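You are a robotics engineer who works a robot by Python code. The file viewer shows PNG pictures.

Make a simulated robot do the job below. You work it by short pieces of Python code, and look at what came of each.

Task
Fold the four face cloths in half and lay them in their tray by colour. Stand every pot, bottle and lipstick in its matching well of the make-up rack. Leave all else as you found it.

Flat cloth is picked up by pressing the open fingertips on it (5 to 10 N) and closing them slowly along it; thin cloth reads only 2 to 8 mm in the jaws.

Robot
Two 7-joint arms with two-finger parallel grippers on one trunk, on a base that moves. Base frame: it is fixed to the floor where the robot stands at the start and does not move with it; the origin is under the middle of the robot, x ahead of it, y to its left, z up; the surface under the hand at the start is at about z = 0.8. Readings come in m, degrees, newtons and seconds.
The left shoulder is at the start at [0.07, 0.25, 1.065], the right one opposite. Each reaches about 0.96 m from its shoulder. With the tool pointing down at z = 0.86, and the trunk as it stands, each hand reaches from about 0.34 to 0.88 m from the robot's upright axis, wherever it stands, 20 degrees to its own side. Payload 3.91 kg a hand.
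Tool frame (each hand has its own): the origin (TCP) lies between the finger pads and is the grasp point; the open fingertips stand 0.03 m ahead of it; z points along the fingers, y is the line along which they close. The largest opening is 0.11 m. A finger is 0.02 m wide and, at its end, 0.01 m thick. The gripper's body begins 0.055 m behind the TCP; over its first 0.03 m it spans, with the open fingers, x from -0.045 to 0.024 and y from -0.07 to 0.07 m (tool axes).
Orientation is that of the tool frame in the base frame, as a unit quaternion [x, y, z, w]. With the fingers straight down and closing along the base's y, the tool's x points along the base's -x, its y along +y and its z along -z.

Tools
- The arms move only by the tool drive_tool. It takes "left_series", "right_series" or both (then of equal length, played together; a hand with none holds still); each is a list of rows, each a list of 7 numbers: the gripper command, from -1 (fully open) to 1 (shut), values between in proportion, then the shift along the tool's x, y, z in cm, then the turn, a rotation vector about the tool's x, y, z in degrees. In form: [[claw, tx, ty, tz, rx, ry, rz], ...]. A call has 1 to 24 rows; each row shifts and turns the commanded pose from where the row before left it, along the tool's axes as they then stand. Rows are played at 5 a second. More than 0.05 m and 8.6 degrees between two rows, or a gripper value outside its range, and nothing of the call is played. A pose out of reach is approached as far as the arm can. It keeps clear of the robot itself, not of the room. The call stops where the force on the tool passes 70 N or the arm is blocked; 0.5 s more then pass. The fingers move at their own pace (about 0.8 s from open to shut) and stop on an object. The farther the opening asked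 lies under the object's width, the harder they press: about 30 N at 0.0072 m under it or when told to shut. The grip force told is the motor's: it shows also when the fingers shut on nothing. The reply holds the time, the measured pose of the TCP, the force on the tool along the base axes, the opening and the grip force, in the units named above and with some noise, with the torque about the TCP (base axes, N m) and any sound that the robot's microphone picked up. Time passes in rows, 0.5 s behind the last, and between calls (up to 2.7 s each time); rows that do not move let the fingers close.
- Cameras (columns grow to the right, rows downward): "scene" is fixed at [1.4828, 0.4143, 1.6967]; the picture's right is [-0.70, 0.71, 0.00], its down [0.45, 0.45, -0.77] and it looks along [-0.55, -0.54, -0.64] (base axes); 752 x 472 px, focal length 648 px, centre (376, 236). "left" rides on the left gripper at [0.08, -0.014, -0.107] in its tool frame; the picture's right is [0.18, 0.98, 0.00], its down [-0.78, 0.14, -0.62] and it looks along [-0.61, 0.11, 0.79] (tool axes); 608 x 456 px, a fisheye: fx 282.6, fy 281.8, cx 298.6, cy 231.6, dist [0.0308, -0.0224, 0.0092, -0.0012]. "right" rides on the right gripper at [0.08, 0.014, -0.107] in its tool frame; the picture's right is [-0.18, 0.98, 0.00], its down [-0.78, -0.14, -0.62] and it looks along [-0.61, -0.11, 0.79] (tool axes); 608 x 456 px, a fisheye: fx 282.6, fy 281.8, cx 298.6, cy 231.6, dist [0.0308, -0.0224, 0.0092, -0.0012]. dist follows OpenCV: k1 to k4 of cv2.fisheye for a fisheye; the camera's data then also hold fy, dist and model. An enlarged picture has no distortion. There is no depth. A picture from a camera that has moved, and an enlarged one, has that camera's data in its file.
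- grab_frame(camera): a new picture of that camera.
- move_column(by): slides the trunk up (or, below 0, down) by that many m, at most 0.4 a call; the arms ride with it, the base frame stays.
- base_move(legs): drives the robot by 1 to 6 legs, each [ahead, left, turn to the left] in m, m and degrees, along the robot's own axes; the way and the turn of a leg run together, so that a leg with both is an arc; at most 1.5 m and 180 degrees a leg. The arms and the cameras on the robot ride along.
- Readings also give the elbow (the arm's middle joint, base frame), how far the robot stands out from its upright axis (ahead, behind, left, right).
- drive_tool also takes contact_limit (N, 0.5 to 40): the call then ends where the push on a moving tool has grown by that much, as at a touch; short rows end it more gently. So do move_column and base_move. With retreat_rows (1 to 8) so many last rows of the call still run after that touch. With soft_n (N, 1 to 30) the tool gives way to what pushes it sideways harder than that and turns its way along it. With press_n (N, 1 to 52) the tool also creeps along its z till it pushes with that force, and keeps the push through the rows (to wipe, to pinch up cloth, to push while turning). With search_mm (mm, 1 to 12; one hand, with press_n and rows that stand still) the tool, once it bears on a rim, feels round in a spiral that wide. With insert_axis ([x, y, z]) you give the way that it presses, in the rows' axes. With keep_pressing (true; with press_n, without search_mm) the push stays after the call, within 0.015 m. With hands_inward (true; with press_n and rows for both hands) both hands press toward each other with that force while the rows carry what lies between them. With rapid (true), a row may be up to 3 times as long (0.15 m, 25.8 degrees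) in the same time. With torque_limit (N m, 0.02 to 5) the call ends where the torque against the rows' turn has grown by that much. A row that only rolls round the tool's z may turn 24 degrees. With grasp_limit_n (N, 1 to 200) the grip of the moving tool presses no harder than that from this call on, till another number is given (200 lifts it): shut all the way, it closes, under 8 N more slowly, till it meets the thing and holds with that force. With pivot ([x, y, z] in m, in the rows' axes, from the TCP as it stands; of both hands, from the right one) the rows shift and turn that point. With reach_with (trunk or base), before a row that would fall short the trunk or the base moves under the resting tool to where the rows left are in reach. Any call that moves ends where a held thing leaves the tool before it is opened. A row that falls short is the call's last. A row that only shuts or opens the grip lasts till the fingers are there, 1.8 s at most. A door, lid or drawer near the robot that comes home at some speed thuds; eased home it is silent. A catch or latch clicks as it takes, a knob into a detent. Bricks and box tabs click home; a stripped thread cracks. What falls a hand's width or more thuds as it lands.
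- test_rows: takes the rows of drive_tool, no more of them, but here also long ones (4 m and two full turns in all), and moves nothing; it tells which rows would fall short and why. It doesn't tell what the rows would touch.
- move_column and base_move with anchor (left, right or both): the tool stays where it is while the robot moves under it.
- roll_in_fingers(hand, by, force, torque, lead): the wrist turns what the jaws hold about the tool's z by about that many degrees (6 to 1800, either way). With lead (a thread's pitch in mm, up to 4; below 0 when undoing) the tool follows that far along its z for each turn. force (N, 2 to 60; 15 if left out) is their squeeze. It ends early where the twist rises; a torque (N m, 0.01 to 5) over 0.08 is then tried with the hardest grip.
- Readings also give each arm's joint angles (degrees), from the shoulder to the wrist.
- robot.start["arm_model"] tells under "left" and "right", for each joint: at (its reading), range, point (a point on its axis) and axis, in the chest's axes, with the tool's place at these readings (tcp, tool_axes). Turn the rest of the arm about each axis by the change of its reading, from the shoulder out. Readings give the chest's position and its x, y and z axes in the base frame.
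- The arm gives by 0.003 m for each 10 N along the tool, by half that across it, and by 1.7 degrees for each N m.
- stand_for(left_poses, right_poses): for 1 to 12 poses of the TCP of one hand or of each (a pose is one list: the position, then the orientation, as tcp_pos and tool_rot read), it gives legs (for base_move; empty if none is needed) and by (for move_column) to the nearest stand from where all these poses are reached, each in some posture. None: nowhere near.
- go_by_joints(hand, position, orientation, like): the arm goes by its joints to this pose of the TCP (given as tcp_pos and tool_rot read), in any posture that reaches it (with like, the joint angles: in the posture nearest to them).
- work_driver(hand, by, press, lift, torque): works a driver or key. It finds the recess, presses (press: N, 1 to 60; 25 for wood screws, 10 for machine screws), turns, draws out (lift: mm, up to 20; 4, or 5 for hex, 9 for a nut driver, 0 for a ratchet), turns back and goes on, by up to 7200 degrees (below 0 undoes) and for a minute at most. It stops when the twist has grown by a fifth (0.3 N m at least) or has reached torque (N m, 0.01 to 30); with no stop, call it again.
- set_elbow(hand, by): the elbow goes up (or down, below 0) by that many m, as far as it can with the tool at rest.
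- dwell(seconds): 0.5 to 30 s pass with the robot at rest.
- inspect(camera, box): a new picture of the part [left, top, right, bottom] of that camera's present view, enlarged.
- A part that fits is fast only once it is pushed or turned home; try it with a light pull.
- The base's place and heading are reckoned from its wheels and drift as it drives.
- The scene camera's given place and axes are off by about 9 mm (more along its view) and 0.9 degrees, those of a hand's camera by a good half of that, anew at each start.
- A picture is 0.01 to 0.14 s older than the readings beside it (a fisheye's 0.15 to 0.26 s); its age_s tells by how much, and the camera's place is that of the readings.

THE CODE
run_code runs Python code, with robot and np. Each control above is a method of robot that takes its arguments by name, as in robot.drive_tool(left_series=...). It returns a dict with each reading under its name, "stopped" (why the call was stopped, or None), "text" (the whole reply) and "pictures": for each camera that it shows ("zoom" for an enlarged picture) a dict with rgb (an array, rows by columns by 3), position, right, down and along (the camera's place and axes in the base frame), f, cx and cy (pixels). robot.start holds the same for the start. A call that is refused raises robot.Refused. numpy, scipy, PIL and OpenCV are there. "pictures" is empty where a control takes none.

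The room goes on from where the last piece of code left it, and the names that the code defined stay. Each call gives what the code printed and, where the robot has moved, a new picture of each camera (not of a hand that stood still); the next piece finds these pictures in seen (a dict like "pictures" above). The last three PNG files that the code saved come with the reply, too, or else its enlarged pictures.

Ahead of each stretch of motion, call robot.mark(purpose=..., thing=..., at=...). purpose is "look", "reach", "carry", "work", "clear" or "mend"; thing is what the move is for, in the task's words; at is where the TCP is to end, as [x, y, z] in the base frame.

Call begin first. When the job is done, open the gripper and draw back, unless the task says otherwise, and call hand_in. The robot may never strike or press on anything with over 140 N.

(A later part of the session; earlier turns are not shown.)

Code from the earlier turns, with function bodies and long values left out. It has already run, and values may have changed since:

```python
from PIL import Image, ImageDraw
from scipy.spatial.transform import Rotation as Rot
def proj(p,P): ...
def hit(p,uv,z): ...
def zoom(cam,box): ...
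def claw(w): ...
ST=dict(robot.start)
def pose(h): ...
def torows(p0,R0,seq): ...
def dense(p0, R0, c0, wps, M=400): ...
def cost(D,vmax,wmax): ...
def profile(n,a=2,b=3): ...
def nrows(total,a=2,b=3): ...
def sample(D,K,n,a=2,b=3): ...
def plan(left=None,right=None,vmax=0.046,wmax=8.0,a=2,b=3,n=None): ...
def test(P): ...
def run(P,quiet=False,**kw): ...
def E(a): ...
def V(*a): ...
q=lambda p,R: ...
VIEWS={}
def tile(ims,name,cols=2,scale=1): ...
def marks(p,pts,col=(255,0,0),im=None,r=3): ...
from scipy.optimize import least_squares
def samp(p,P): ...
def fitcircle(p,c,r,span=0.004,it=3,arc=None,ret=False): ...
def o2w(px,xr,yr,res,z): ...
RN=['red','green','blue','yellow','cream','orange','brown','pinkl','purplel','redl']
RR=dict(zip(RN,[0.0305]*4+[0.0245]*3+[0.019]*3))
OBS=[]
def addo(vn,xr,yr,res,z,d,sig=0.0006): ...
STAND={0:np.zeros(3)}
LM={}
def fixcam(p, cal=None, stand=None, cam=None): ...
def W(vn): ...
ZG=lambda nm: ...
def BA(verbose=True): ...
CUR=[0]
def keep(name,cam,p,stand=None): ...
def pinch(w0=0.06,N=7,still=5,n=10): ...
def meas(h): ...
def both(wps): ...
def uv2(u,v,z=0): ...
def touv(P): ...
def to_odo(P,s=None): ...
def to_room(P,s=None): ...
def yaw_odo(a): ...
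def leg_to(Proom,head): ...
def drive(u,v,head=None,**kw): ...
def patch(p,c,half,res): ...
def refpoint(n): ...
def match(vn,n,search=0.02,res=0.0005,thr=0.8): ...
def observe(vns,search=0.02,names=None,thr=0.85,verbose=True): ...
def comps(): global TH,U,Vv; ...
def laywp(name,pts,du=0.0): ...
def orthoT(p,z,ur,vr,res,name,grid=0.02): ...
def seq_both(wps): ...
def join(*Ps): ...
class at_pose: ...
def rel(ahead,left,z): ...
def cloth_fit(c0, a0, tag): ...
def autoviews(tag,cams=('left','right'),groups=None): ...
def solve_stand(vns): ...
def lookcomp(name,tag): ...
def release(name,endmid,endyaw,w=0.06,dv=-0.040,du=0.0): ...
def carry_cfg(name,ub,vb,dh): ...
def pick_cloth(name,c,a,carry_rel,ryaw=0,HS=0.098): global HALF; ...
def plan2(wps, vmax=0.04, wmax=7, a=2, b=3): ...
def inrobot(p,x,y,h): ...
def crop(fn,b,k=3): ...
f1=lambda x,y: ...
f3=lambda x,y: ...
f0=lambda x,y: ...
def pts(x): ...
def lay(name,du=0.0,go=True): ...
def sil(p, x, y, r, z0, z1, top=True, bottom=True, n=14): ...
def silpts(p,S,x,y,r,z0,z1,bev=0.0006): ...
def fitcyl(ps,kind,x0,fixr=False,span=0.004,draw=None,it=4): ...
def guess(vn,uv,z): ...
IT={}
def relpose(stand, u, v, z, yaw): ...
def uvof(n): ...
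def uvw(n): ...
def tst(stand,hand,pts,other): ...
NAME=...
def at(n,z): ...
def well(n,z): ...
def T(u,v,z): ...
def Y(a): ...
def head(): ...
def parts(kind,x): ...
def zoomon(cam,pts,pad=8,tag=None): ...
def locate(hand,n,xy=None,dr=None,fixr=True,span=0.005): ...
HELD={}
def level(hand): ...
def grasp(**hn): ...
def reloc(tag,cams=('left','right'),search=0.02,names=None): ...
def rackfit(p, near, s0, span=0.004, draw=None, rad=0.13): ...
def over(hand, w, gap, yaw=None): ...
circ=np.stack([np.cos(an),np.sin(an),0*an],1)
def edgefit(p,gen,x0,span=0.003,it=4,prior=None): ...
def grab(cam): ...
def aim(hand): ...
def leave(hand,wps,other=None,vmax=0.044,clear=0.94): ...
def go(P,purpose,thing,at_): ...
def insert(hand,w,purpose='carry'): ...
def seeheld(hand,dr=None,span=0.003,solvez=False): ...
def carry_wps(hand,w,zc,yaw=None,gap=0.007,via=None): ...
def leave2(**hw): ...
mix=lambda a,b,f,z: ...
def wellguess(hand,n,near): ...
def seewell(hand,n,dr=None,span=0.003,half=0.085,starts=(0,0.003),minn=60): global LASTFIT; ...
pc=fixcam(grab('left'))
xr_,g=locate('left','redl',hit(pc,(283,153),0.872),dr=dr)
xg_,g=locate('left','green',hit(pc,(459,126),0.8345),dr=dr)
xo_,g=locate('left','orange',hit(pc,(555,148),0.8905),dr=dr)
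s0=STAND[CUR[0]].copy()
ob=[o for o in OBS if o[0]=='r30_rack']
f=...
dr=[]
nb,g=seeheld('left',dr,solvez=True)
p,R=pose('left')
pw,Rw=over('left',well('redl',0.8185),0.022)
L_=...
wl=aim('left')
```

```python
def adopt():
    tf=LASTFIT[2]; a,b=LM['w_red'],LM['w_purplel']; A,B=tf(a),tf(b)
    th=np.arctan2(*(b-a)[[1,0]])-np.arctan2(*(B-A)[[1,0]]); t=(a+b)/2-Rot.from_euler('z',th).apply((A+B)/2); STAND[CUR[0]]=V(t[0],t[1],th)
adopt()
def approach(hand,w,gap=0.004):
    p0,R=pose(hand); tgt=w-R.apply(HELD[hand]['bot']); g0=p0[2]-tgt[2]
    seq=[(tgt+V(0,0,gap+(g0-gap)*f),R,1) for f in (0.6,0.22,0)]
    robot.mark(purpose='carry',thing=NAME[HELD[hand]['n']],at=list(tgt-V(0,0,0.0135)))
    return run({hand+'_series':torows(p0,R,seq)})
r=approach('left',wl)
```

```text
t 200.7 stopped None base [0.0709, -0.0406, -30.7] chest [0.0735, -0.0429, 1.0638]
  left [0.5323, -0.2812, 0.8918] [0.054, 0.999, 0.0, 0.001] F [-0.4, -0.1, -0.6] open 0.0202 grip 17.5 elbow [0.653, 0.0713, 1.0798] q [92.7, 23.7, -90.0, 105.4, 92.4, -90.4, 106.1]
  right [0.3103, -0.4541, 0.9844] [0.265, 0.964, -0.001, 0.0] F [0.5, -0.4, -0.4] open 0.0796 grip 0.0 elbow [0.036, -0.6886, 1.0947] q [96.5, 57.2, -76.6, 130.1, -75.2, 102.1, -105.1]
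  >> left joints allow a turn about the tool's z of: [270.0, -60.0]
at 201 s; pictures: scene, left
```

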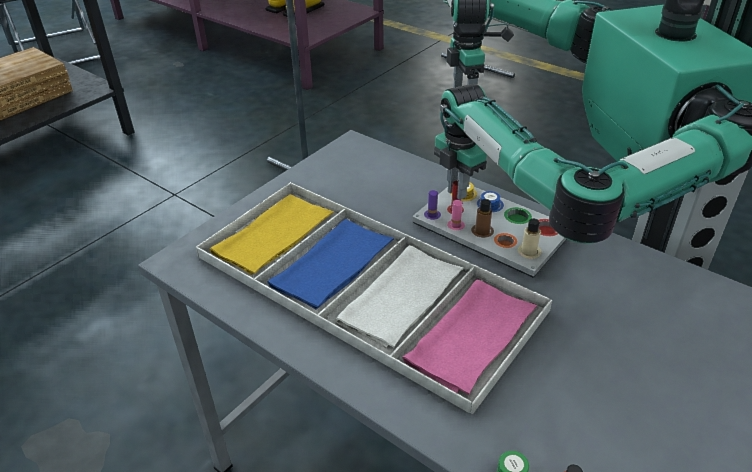

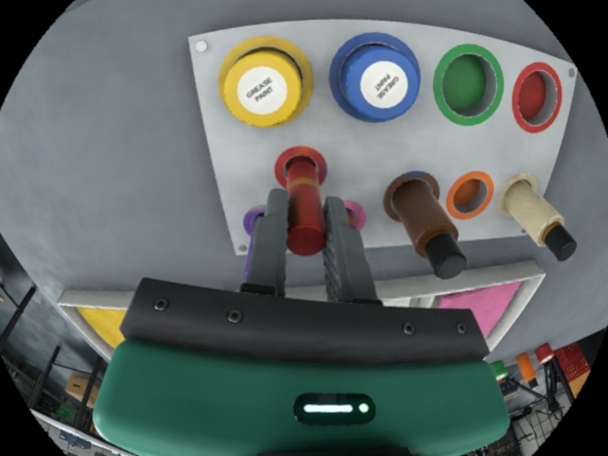

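```python
wl=aim('left'); assert LASTFIT[0]>0.65
d=insert('left',wl)
```

```text
held foot [-0.2 -0.5 71.7] 0.86 top [-0.3 -0.1 -0.3] 0.92
redl well [ 0.533  -0.2829  0.8136] shift [-1.   0.1 -4.9] [-0.02  0.   -0.23] good 0.75 342
foot minus well, mm [-0.1  1.   6.6] lean [-0.16 -0.11]
t 202.4 stopped stopped in row 6 (left hand): the force on the tool changed by as much as was asked; the commanded pose now lies on the row's line, as far along as the tool got base [0.0709, -0.0406, -30.7] chest [0.0723, -0.0429, 1.0591]
  left [0.5314, -0.281, 0.879] [0.054, 0.999, 0.0, 0.001] F [-0.5, -0.3, -0.9] open 0.0202 grip 17.0 elbow [0.6515, 0.0731, 1.0783] q [92.9, 23.6, -91.6, 105.4, 92.2, -88.8, 106.2]
  right [0.3103, -0.4539, 0.9845] [0.265, 0.964, -0.001, 0.0] F [-0.2, -0.4, -0.3] open 0.0796 grip 0.2 elbow [0.0341, -0.687, 1.0879] q [97.0, 57.1, -76.3, 129.9, -74.6, 102.5, -105.1]
  >> left joints allow a turn about the tool's z of: [270.0, -60.0] | stopped in row 6 (left hand): the force on the tool changed by as much as was asked; the commanded pose now lies on the row's line, as far along as the tool got
sunk by mm 6.7 off [-1.4 -0.3]
at 202 s; pictures: scene, left, aim_left.png
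```

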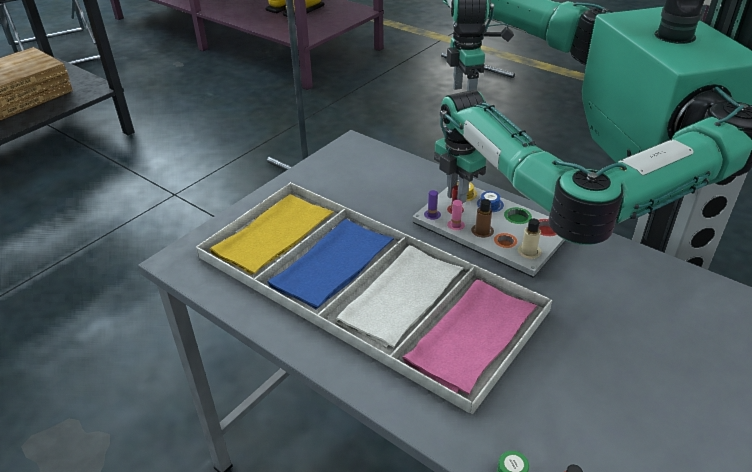

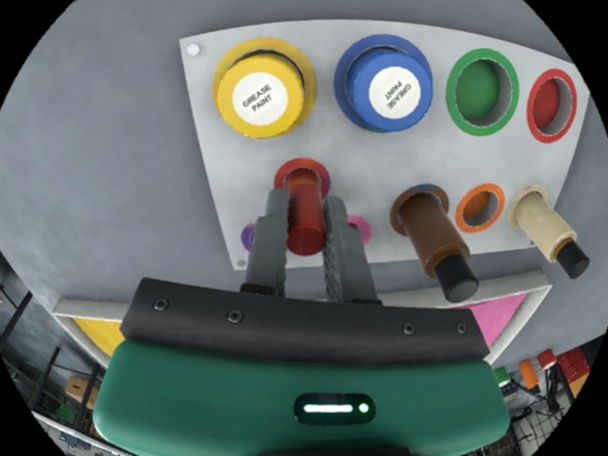

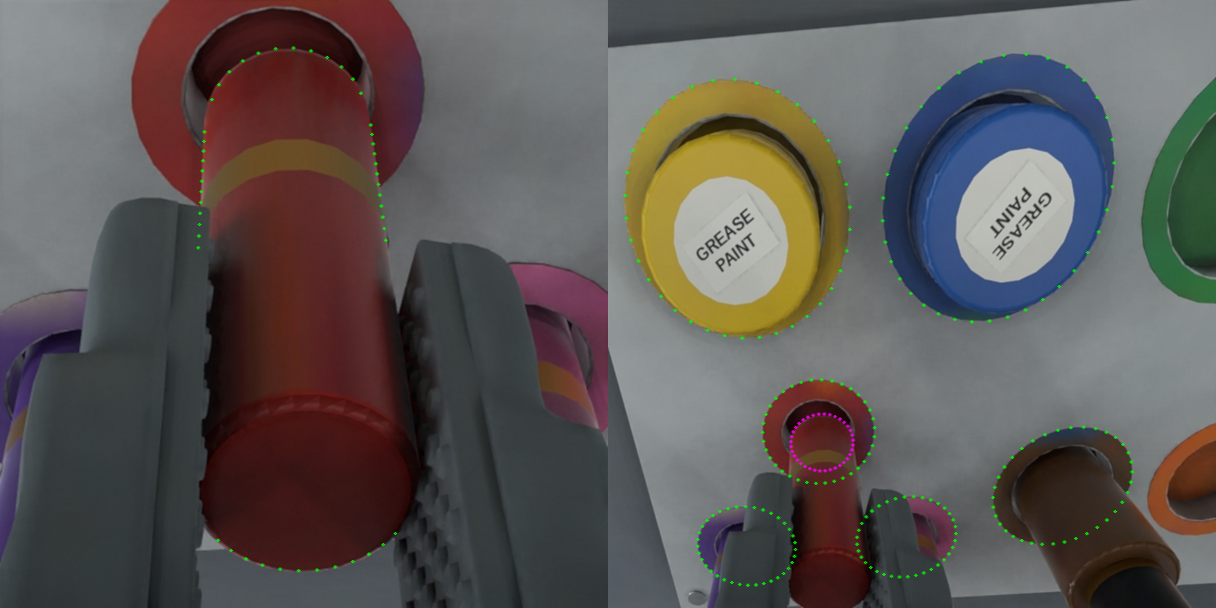

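```python
dr=[]; w,pc=seewell('left','redl',dr); pt,Rt=pose('left'); b=pt+Rt.apply(HELD['left']['bot']); print('foot minus well',np.round((b-w)*1000,1))
a=zoom('left',[265,150,345,230]); tile([dr[0],a['rgb']],'a.png')
```

```text
redl well [ 0.533  -0.2834  0.8181] shift [-1.1 -0.4 -0.4] [ 0.09 -0.01  0.  ] good 0.72 327
foot minus well [ -1.4   0.1 -11.1]
at 202 s; pictures: a.png
```

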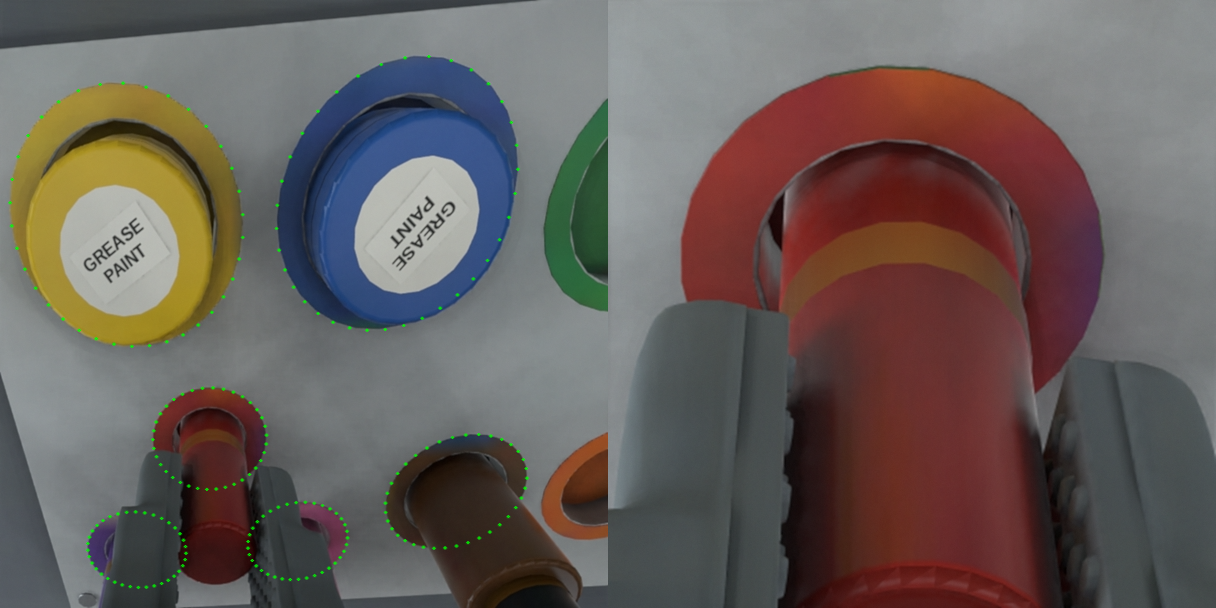

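```python
def seewell(hand,n,dr=None,span=0.003,starts=(0,0.002,0.004)):
    c=well(n,0.8185); R=pose(hand)[1]; ex,ey=R.apply([1,0,0])*V(1,1,0),R.apply([0,1,0])*V(1,1,0)
    pts=[c+a*ex+b*ey for a in (-0.045,0.045) for b in (-0.045,0.045)]+[well(m,0.8185)+RR[m]*d for m in RN if np.linalg.norm(LM['w_'+m]-LM['w_'+n])<0.1 for d in circ[::6]]
    p=fixcam(zoomon(hand,pts,3)); sols=[]
    for dx,dy in [(0,0)]+[(k*np.cos(a),k*np.sin(a)) for k in starts if k>0 for a in np.arange(6)*np.pi/3]:
        d=[]
        try: tf,x,good,m=rackfit(p,n,STAND[CUR[0]]+V(dx,dy,0),span,d)
        except Exception as e: continue
        sols.append((good*m*np.exp(-0.02*(x[2]/0.0015)**2),tf,x,good,m,d))
    sols.sort(key=lambda s:-s[0]); _,tf,x,good,m,d=sols[0]; w=tf(LM['w_'+n])
    if dr is not None: dr.append(d[0])
    print(n,'well',np.round(w,4),'shift',np.round((w-c)*1000,1),np.round(np.degrees(x[3:]),2),'good',round(good,2),m,'next best',[np.round((s[1](LM['w_'+n])-w)*1000,1).tolist() for s in sols[1:4]]); global LASTFIT; LASTFIT=(good,m,tf)
    return w,p
grab('left'); p,_=pose('left'); ho=V(xo_[0],xo_[1],0.945)
P=leave2(left=[(mix(p,ho,0.02,0.945),None,None),(mix(p,ho,0.15,0.972),None,None),(mix(p,ho,0.85,0.965),Y(-52),None),(ho,Y(-52),claw(0.052))])
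r=go(P,'reach','orange bottle',ho-V(0,0,0.07))
```

```text
21 rows: every row is in reach
t 208.4 stopped None base [0.0709, -0.0406, -30.7] chest [0.0733, -0.0394, 1.0576]
  left [0.9484, 0.2691, 0.9412] [0.369, 0.929, 0.0, 0.001] F [0.1, 0.4, -0.5] open 0.0523 grip 0.1 elbow [0.5902, 0.3599, 1.0777] q [95.7, 67.0, -85.6, 54.1, 86.1, -98.9, -25.9]
  right [0.3109, -0.4531, 0.9846] [0.265, 0.964, -0.002, 0.0] F [0.2, 0.0, -0.9] open 0.0796 grip 0.1 elbow [0.0341, -0.687, 1.0879] q [97.0, 57.1, -76.4, 129.8, -74.6, 102.5, -105.1]
  >> left joints allow a turn about the tool's z of: [140.0, -190.0]
at 208 s; pictures: scene, left
```

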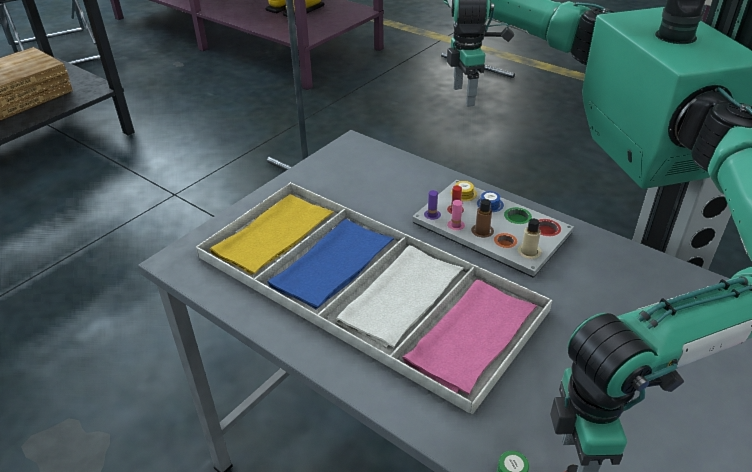

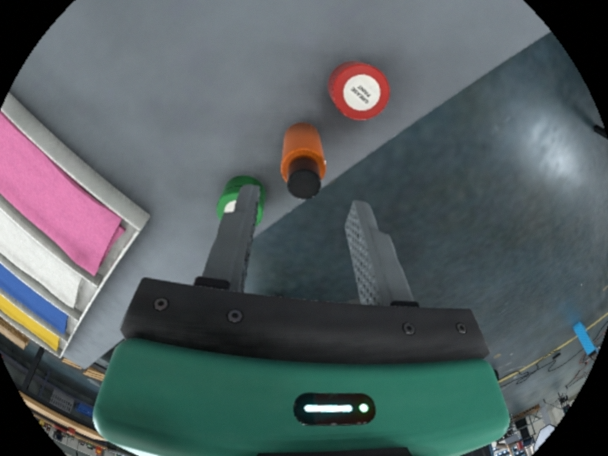

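```python
dr=[]; grab('left'); xo_,g1=locate('left','orange',xo_,dr=dr); xg2,g2=locate('left','green',xg_,dr=dr); xrd,g3=locate('left','red',dr=dr,span=0.008); tile(dr,'a.png',3,1.4)
```

```text
orange at [0.946  0.2713 0.016  0.0905] shift mm [0.  1.2] good 0.98
green at [0.9622 0.1913 0.0216 0.0345] shift mm [-0.8  2.5] good 0.83
red at [0.9282 0.335  0.0216 0.0345] shift mm [1.5 3.7] good 0.74
at 208 s; pictures: a.png
```

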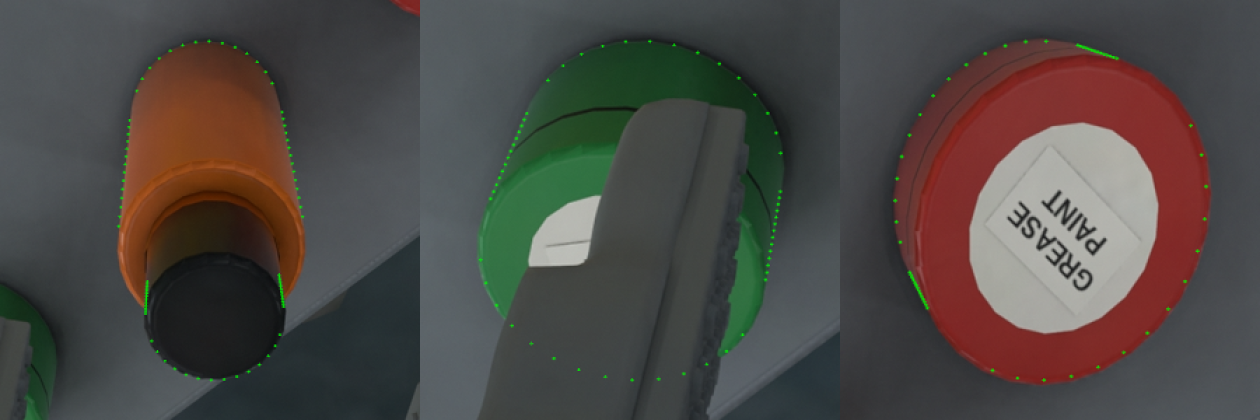

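```python
def far_carry(n,zc,gap=0.007,yaw=None):
    p,R=pose('left'); pw,Rw=over('left',well(n,0.8185),gap,yaw)
    L_=[(p+V(0,0,0.04),R,None),(mix(p,pw,0.12,p[2]+0.078),None,None),(mix(p,pw,0.6,zc),None,None),(mix(p,pw,0.93,zc-0.002),Rw,None),(mix(p,pw,1,zc-0.028),Rw,None),(pw,Rw,None)]
    return go(plan(left=L_,vmax=0.044,a=2,b=5),'carry',NAME[n],pw-V(0,0,0.0135+gap))
grab('left'); r=grasp(left=('orange',xo_))
dr=[]; nb,g=seeheld('left',dr,solvez=True); tile(dr,'b.png',1)
assert g>0.55 and 0.028<ST['left_opening']<0.035
HELD['left']['bot']=nb
r=far_carry('orange',0.985)
```

```text
t 211.0 stopped None base [0.0709, -0.0406, -30.7] chest [0.0742, -0.0405, 1.0653]
  left [0.9462, 0.2705, 0.8774] [0.37, 0.929, -0.001, -0.004] F [-1.2, 0.0, 0.4] open 0.0312 grip 18.1 elbow [0.5853, 0.367, 1.0632] q [87.6, 68.2, -85.4, 55.6, 88.1, -91.7, -25.4]
  right [0.3109, -0.453, 0.9846] [0.265, 0.964, -0.002, 0.0] F [0.6, -0.7, -0.2] open 0.0796 grip 0.0 elbow [0.0347, -0.6901, 1.098] q [96.3, 57.3, -76.8, 130.2, -75.5, 101.9, -105.2]
  >> left joints allow a turn about the tool's z of: [140.0, -190.0]
orange at [0.9456 0.2699 0.016  0.0905] shift mm [-0.5 -1.5] good 0.63
left bottom in the tool frame [-1.   0.8 77.2] axis [ 0.0039 -0.0044 -1.    ]
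  foot-top [ 0.8 -0.9] dz 1.0
held foot [-1.5  1.  78.2] 0.97 top [ -1.5   0.3 -12.3] 1.0
20 rows: every row is in reach
t 216.2 stopped None base [0.0709, -0.0406, -30.7] chest [0.0724, -0.0425, 1.0645]
  left [0.5452, -0.1355, 0.8994] [0.369, 0.929, 0.0, -0.001] F [-0.3, -0.1, 0.0] open 0.0312 grip 17.8 elbow [0.651, 0.2189, 1.073] q [91.4, 45.0, -87.0, 124.1, 93.1, -92.7, 66.6]
  right [0.3103, -0.4536, 0.9837] [0.265, 0.964, -0.001, 0.0] F [-1.0, 0.9, 0.3] open 0.0796 grip 0.1 elbow [0.0356, -0.6874, 1.0939] q [96.4, 57.3, -76.7, 130.1, -75.4, 102.0, -105.1]
  >> left joints allow a turn about the tool's z of: [230.0, -100.0]
at 216 s; pictures: scene, left, a.png, b.png
```

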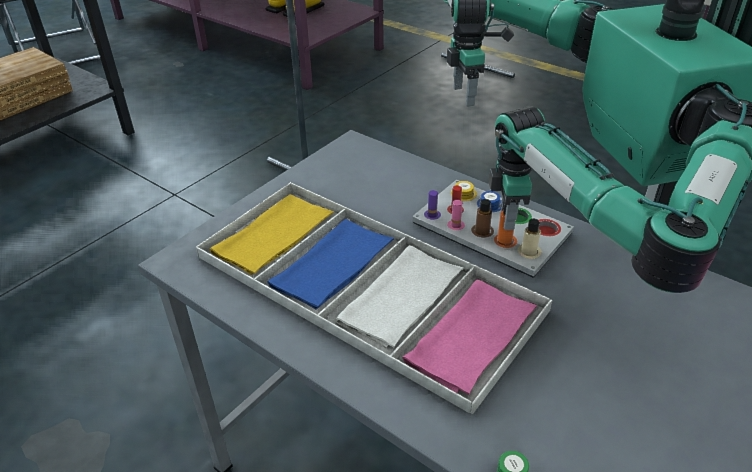

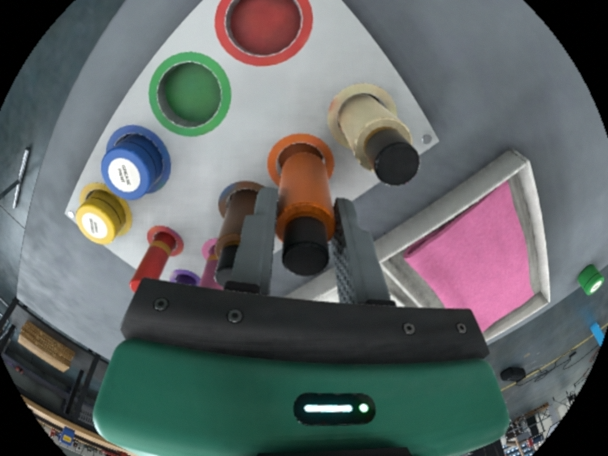

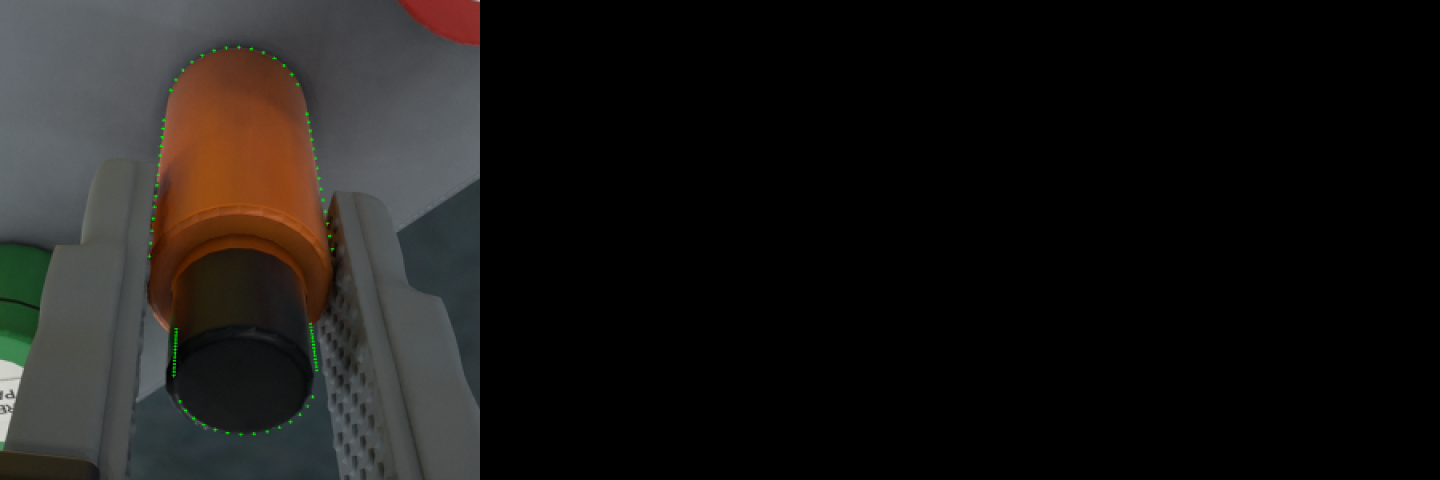

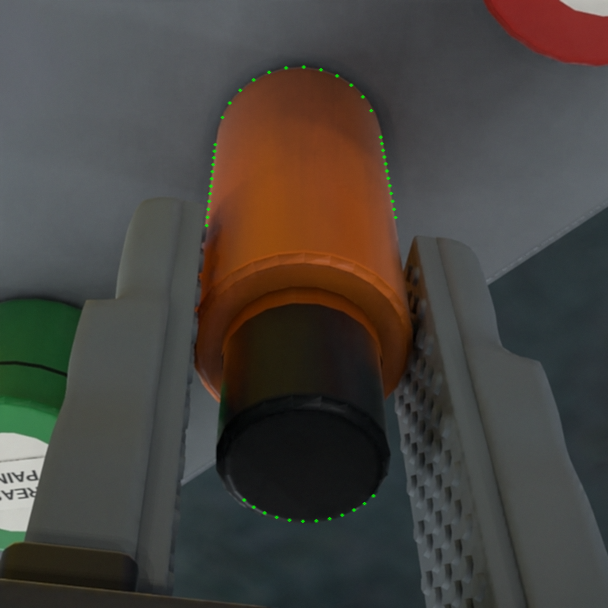

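```python
wl=aim('left')
```

```text
held foot [-1.6  0.9 78.2] 0.97 top [ -1.9  -0.  -12.3] 0.75
orange well [ 0.5413 -0.1379  0.8173] shift [-2.2  0.1 -1.2] [0.04 0.01 0.  ] good 0.77 337 next best [[0.0, -0.0, 0.0], [-0.0, 0.0, -0.0], [0.0, 0.0, -0.0]]
foot minus well, mm [ 4.1 -0.   5.1] lean [-0.16 -0.15]
at 216 s; pictures: aim_left.png
```

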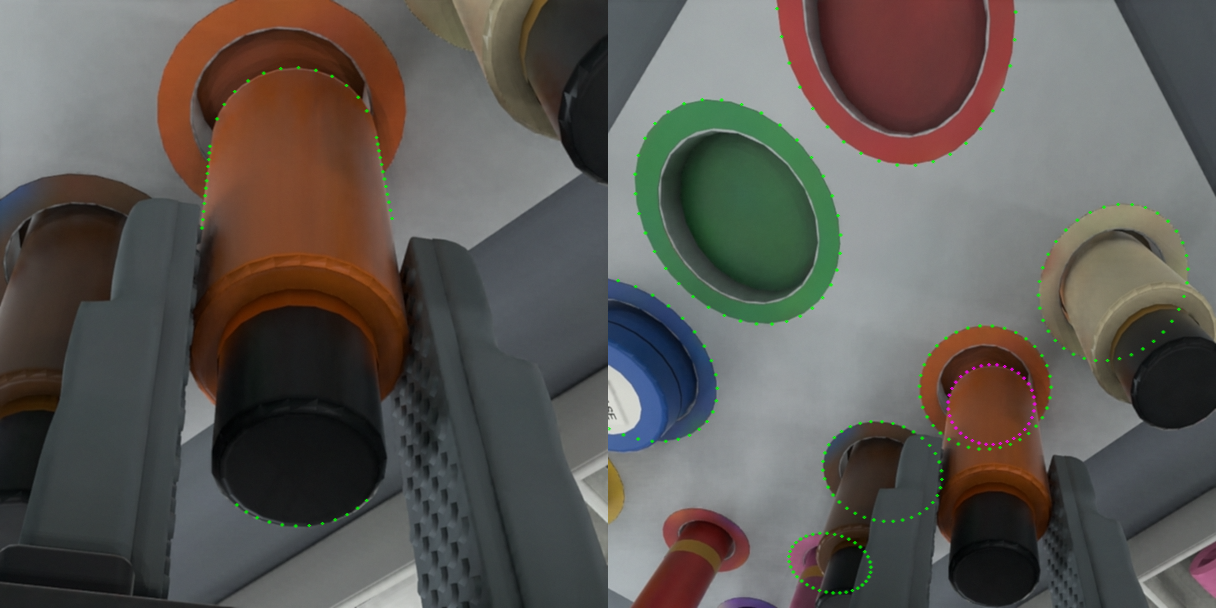

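```python
r=approach('left',wl,0.0035)
```

```text
t 217.0 stopped None base [0.0709, -0.0406, -30.7] chest [0.0724, -0.0425, 1.0645]
  left [0.5403, -0.1365, 0.9001] [0.369, 0.929, 0.0, -0.001] F [-0.3, 0.1, -1.3] open 0.0312 grip 17.8 elbow [0.6464, 0.2188, 1.075] q [91.3, 44.8, -87.0, 124.9, 93.0, -92.7, 67.5]
  right [0.3104, -0.4536, 0.9837] [0.265, 0.964, -0.001, 0.0] F [-0.6, 0.0, 0.2] open 0.0796 grip 0.0 elbow [0.0356, -0.6874, 1.0939] q [96.4, 57.3, -76.7, 130.1, -75.4, 102.0, -105.1]
  >> left joints allow a turn about the tool's z of: [240.0, -100.0]
at 217 s; pictures: scene, left
```

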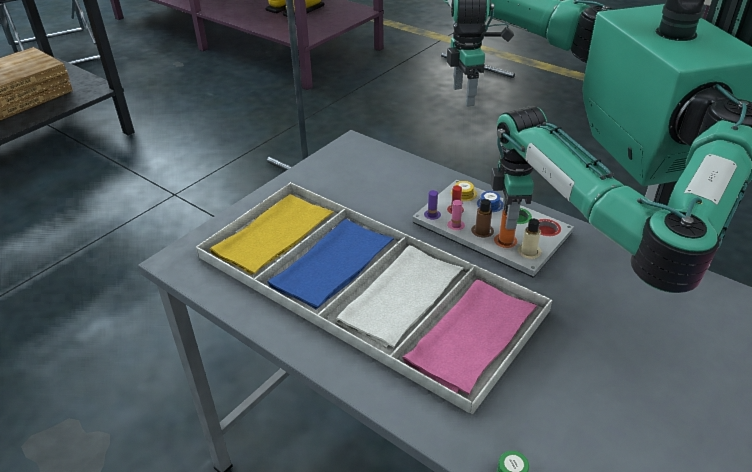

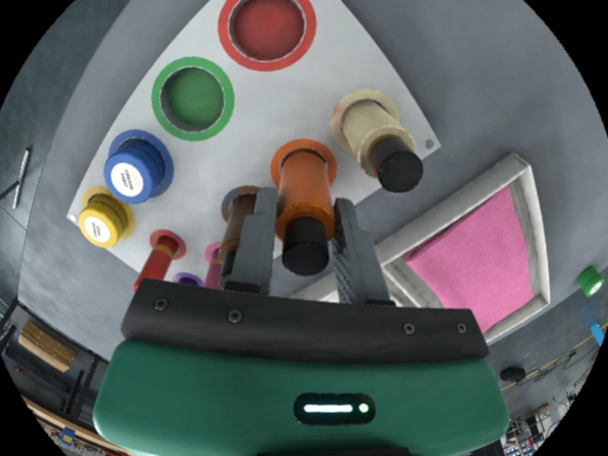

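```python
wl=aim('left'); assert LASTFIT[0]>0.65
d=insert('left',wl)
```

```text
held foot [-1.5  0.9 78.2] 0.94 top [ -1.5   0.4 -12.3] 1.0
orange well [ 0.5403 -0.137   0.817 ] shift [-3.2  1.1 -1.5] [0.04 0.01 0.  ] good 0.77 327 next best [[0.0, 0.0, -0.0], [0.0, -0.0, -0.0], [0.0, 0.0, -0.0]]
foot minus well, mm [-0.   0.2  4.1] lean [-0.2  -0.12]
t 219.1 stopped stopped in row 7 (left hand): the force on the tool changed by as much as was asked; the commanded pose now lies on the row's line, as far along as the tool got base [0.0709, -0.0406, -30.7] chest [0.0723, -0.0424, 1.0645]
  left [0.541, -0.1357, 0.8831] [0.369, 0.929, 0.0, -0.001] F [0.0, 0.1, 0.0] open 0.0311 grip 17.2 elbow [0.6518, 0.2195, 1.061] q [89.5, 45.0, -87.9, 125.0, 90.7, -91.6, 67.4]
  right [0.3103, -0.4535, 0.9836] [0.265, 0.964, -0.001, 0.0] F [1.1, 0.1, 0.4] open 0.0796 grip 0.0 elbow [0.0356, -0.6874, 1.0939] q [96.4, 57.3, -76.7, 130.1, -75.4, 102.0, -105.1]
  >> left joints allow a turn about the tool's z of: [230.0, -100.0] | stopped in row 7 (left hand): the force on the tool changed by as much as was asked; the commanded pose now lies on the row's line, as far along as the tool got
sunk by mm 11.3 off [0.6 1.4]
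at 219 s; pictures: scene, left, aim_left.png
```

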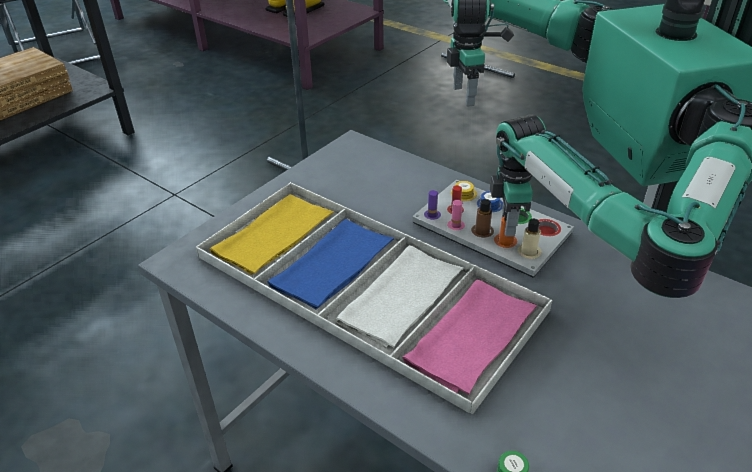

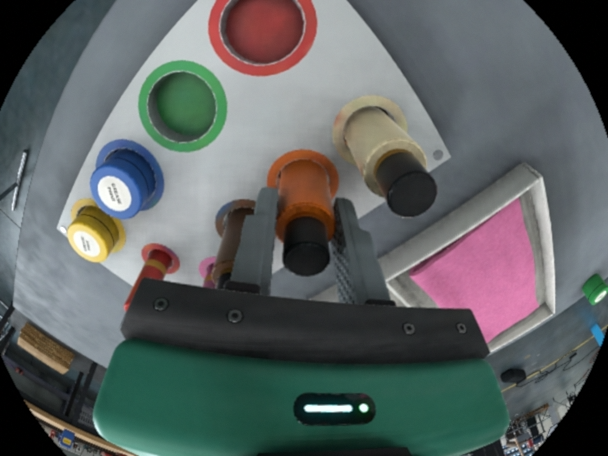

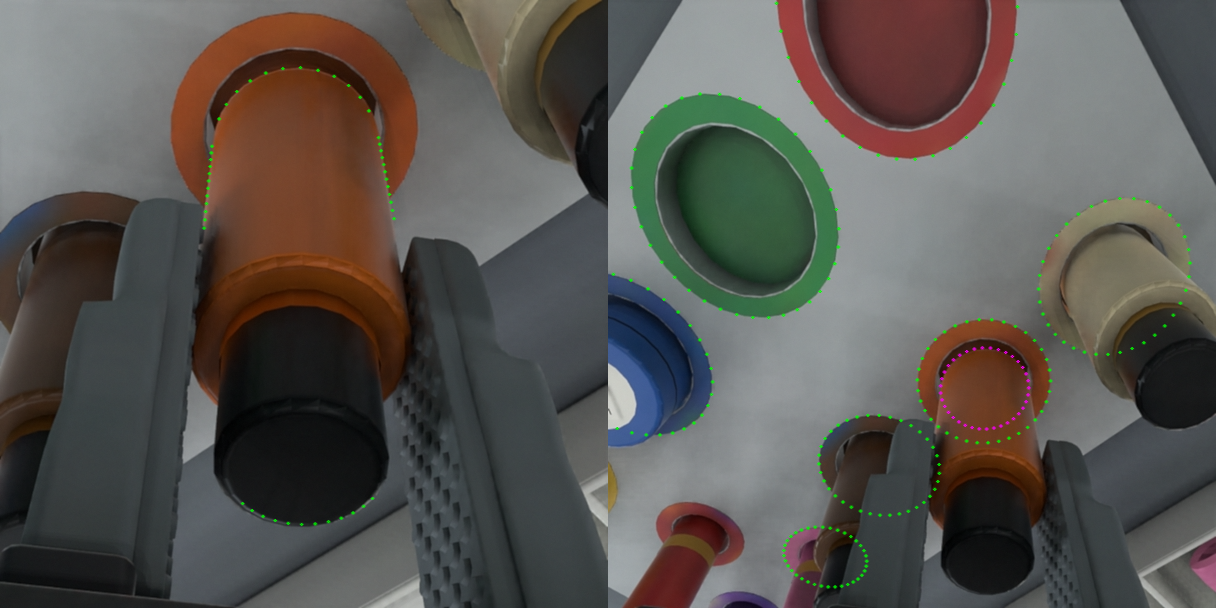

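```python
adopt(); s=STAND[CUR[0]]
grab('left'); p,_=pose('left'); hg=V(xg2[0],xg2[1],0.90)
P=leave2(left=[(mix(p,hg,0.02,0.95),None,None),(mix(p,hg,0.15,0.968),None,None),(mix(p,hg,0.85,0.93),Y(-50),None),(hg,Y(-50),claw(0.058))])
r=go(P,'reach','green pot',hg-V(0,0,0.05))
```

```text
18 rows: every row is in reach
t 224.3 stopped None base [0.0709, -0.0406, -30.7] chest [0.0736, -0.0408, 1.062]
  left [0.9631, 0.1907, 0.8951] [0.354, 0.935, -0.003, 0.0] F [0.6, 0.2, -0.4] open 0.0581 grip 0.0 elbow [0.6121, 0.324, 1.0659] q [90.4, 60.9, -85.9, 54.1, 87.8, -93.4, -17.7]
  right [0.3109, -0.4526, 0.9851] [0.265, 0.964, -0.002, 0.0] F [-0.7, -0.1, 0.2] open 0.0796 grip 0.1 elbow [0.0359, -0.688, 1.0945] q [96.3, 57.2, -76.2, 130.0, -75.1, 102.4, -105.1]
  >> left joints allow a turn about the tool's z of: [150.0, -190.0]
at 224 s; pictures: scene, left
```

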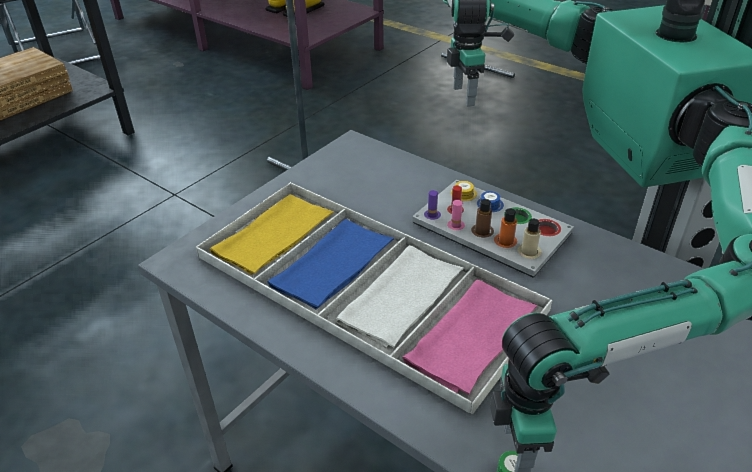

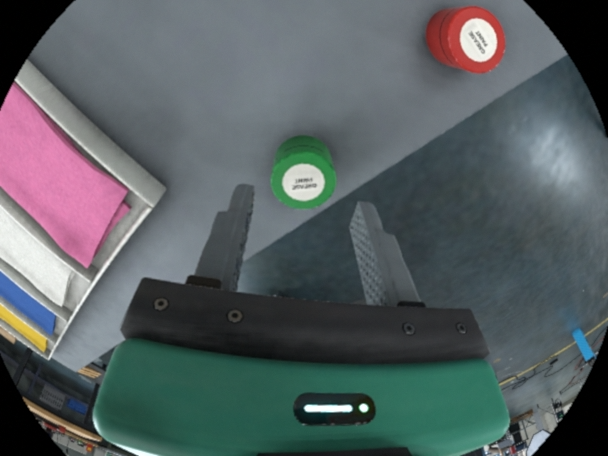

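```python
dr=[]; grab('left'); xg2,g=locate('left','green',xg2,dr=dr); tile(dr,'c.png',1); assert g>0.7
r=grasp(left=('green',xg2))
dr=[]; nb,g=seeheld('left',dr,solvez=True); tile(dr,'b.png',1)
assert g>0.55 and 0.038<ST['left_opening']<0.046
HELD['left']['bot']=nb
r=far_carry('green',0.972,gap=0.008)
```

```text
green at [0.9611 0.191  0.0216 0.0345] shift mm [-1.  -0.3] good 1.0
t 226.3 stopped None base [0.0709, -0.0406, -30.7] chest [0.0736, -0.0408, 1.062]
  left [0.9645, 0.1895, 0.8529] [0.354, 0.935, -0.002, 0.0] F [2.2, 0.6, 1.3] open 0.0427 grip 18.5 elbow [0.6116, 0.321, 1.0472] q [86.0, 60.6, -85.4, 53.8, 87.9, -89.5, -17.7]
  right [0.3109, -0.4526, 0.9851] [0.265, 0.964, -0.002, 0.0] F [-0.6, 0.3, 0.9] open 0.0796 grip 0.0 elbow [0.0359, -0.688, 1.0945] q [96.3, 57.2, -76.2, 130.0, -75.1, 102.4, -105.1]
  >> left joints allow a turn about the tool's z of: [150.0, -190.0]
green at [0.9618 0.19   0.0216 0.0345] shift mm [ 0.6 -1. ] good 0.9
left bottom in the tool frame [ 1.   0.2 53.8] axis [-0.0029 -0.0021 -1.    ]
  foot-top [-0.7 -0.1] dz -1.3
held foot [ 1.6  0.1 52.5] 0.94 top [ 1.7 -0.1 18. ] 1.0
21 rows: every row is in reach
t 231.5 stopped None base [0.0709, -0.0406, -30.7] chest [0.0721, -0.0424, 1.0651]
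  left [0.4551, -0.1743, 0.8762] [0.354, 0.935, 0.0, 0.001] F [0.4, -0.4, -1.4] open 0.0427 grip 18.0 elbow [0.6585, 0.1369, 1.0676] q [90.0, 33.2, -89.7, 129.4, 89.9, -90.2, 85.3]
  right [0.3116, -0.4543, 0.9839] [0.265, 0.964, -0.001, 0.0] F [-0.1, 0.8, 0.0] open 0.0796 grip 0.0 elbow [0.0358, -0.6931, 1.0964] q [96.0, 57.2, -76.4, 130.2, -75.5, 102.1, -105.1]
  >> left joints allow a turn about the tool's z of: [250.0, -80.0]
at 232 s; pictures: scene, left, c.png, a.png, b.png
```

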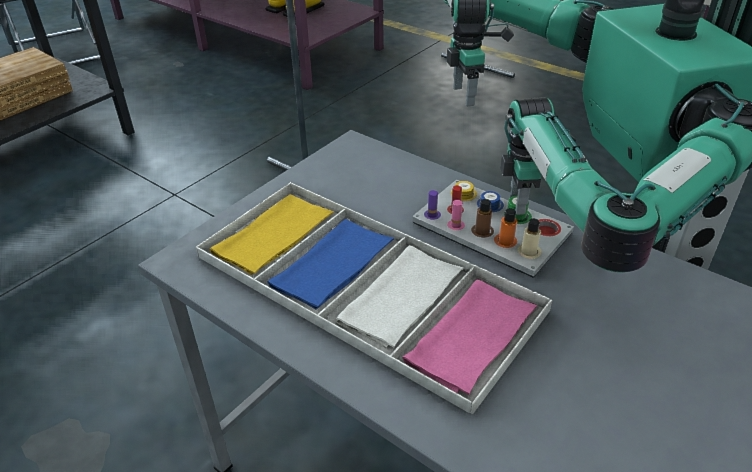

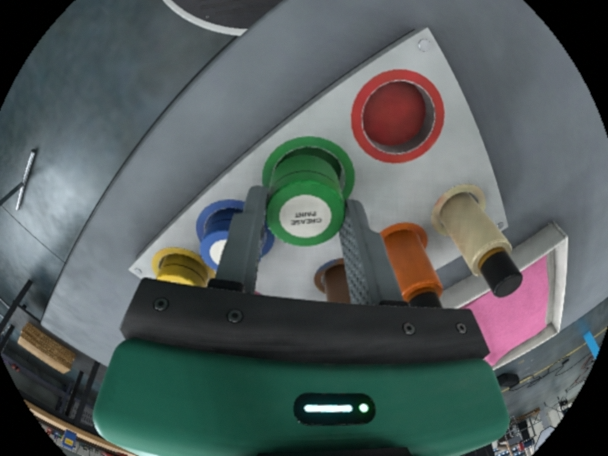

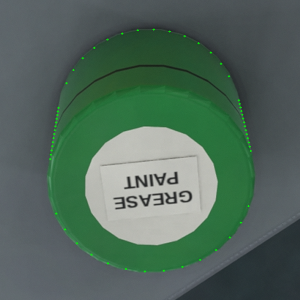

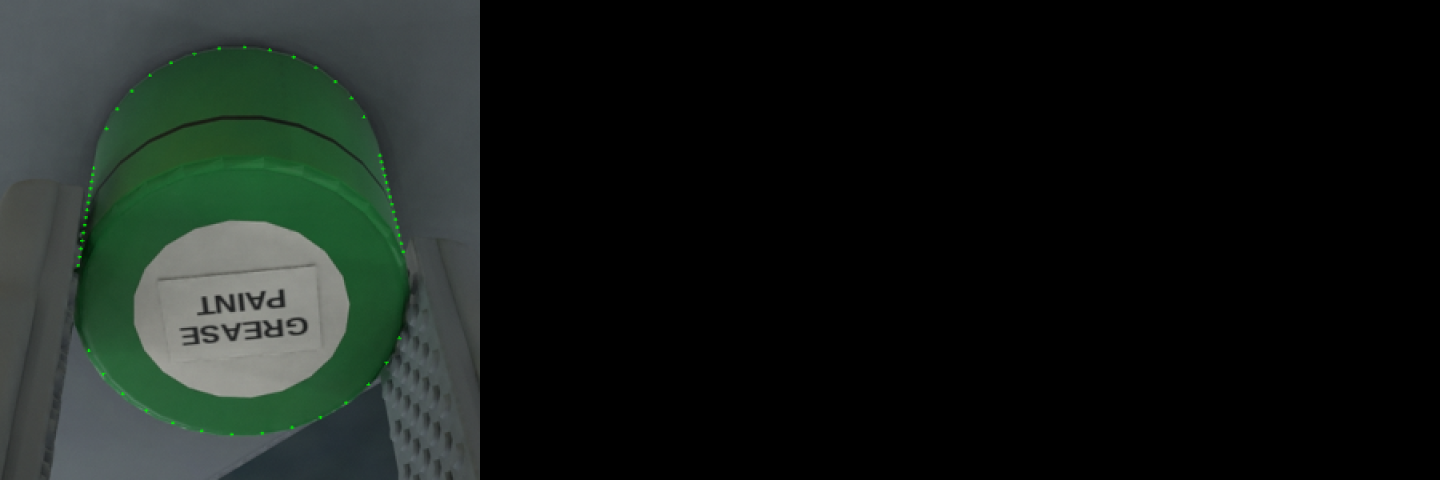

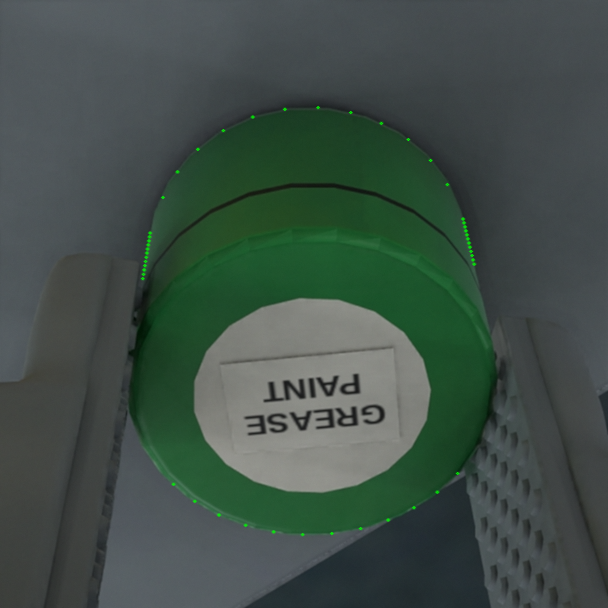

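```python
wl=aim('left')
```

```text
held foot [ 1.6  0.  52.5] 1.0 top [ 1.7 -0.1 18. ] 1.0
green well [ 0.4524 -0.171   0.817 ] shift [ 0.4 -1.4 -1.5] [ 0.18 -0.04 -0.09] good 0.73 282 next best [[0.0, -0.0, 0.0], [-0.0, -0.0, 0.0], [0.0, -0.0, -0.0]]
foot minus well, mm [-1.2 -2.8  6. ] lean [ 0.  -0.2]
at 232 s; pictures: aim_left.png
```

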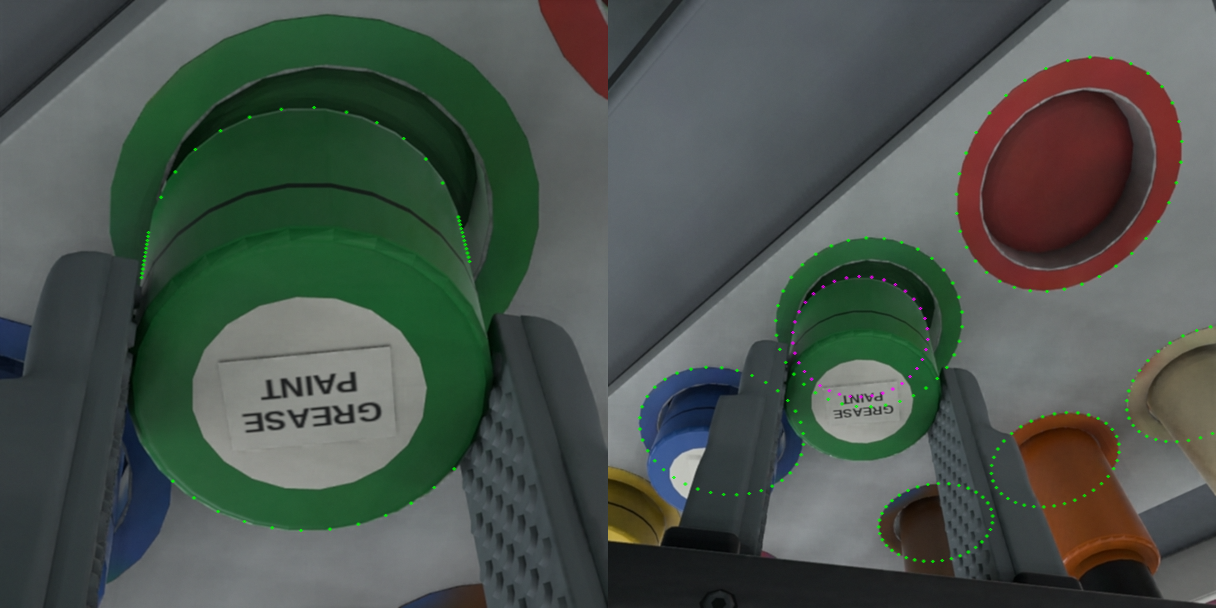

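```python
d=insert('left',wl); assert d>0.009
adopt(); grab('left'); p,_=pose('left'); hr=V(xrd[0],xrd[1],0.902)
P=leave2(left=[(mix(p,hr,0.015,0.935),None,None),(mix(p,hr,0.12,0.965),None,None),(mix(p,hr,0.85,0.932),Y(-50),None),(hr,Y(-50),claw(0.058))])
r=go(P,'reach','red pot',hr-V(0,0,0.05))
```

```text
t 232.8 stopped stopped in row 4 (left hand): the force on the tool changed by as much as was asked; the commanded pose now lies on the row's line, as far along as the tool got base [0.0709, -0.0406, -30.7] chest [0.0722, -0.0423, 1.065]
  left [0.4561, -0.1698, 0.8736] [0.354, 0.935, 0.0, 0.0] F [-0.2, -0.2, 0.4] open 0.0428 grip 18.1 elbow [0.6575, 0.1447, 1.0644] q [89.7, 33.9, -89.8, 129.8, 89.6, -90.1, 85.0]
  right [0.3118, -0.4541, 0.9839] [0.265, 0.964, -0.001, 0.0] F [-0.3, 0.8, -0.4] open 0.0796 grip 0.1 elbow [0.0358, -0.6931, 1.0964] q [96.0, 57.2, -76.4, 130.2, -75.5, 102.1, -105.1]
  >> left joints allow a turn about the tool's z of: [250.0, -80.0] | stopped in row 4 (left hand): the force on the tool changed by as much as was asked; the commanded pose now lies on the row's line, as far along as the tool got
sunk by mm -4.4 off [1.1 1.9]
Traceback (most recent call last):
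  File "code90", line 2, in <module>
    d=insert('left',wl); assert d>0.009
                                ^^^^^^^
AssertionError
at 233 s; pictures: scene, left
```

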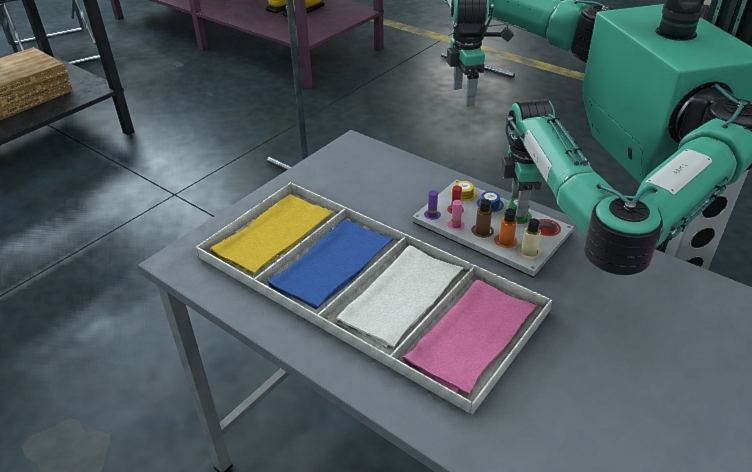

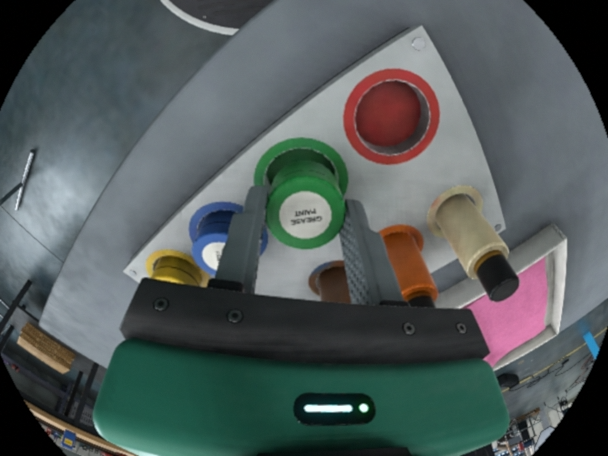

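```python
old=HELD['left']['bot'].copy(); wl=aim('left'); a=zoom('left',[245,125,365,255]); Image.fromarray(a['rgb']).save('a.png')
```

```text
held foot [-2.1  0.9 52.5] 0.75 top [-0.2  0.4 18. ] 0.92
green well [ 0.4518 -0.1705  0.8184] shift [-0.2 -0.9 -0.1] [ 0.08 -0.27 -0.01] good 0.73 275 next best [[0.0, 0.0, -0.0], [0.0, 0.0, -0.0], [0.0, 0.0, -0.0]]
foot minus well, mm [ 4.8 -0.5  3. ] lean [ 0.14 -0.1 ]
at 233 s; pictures: aim_left.png, a.png
```

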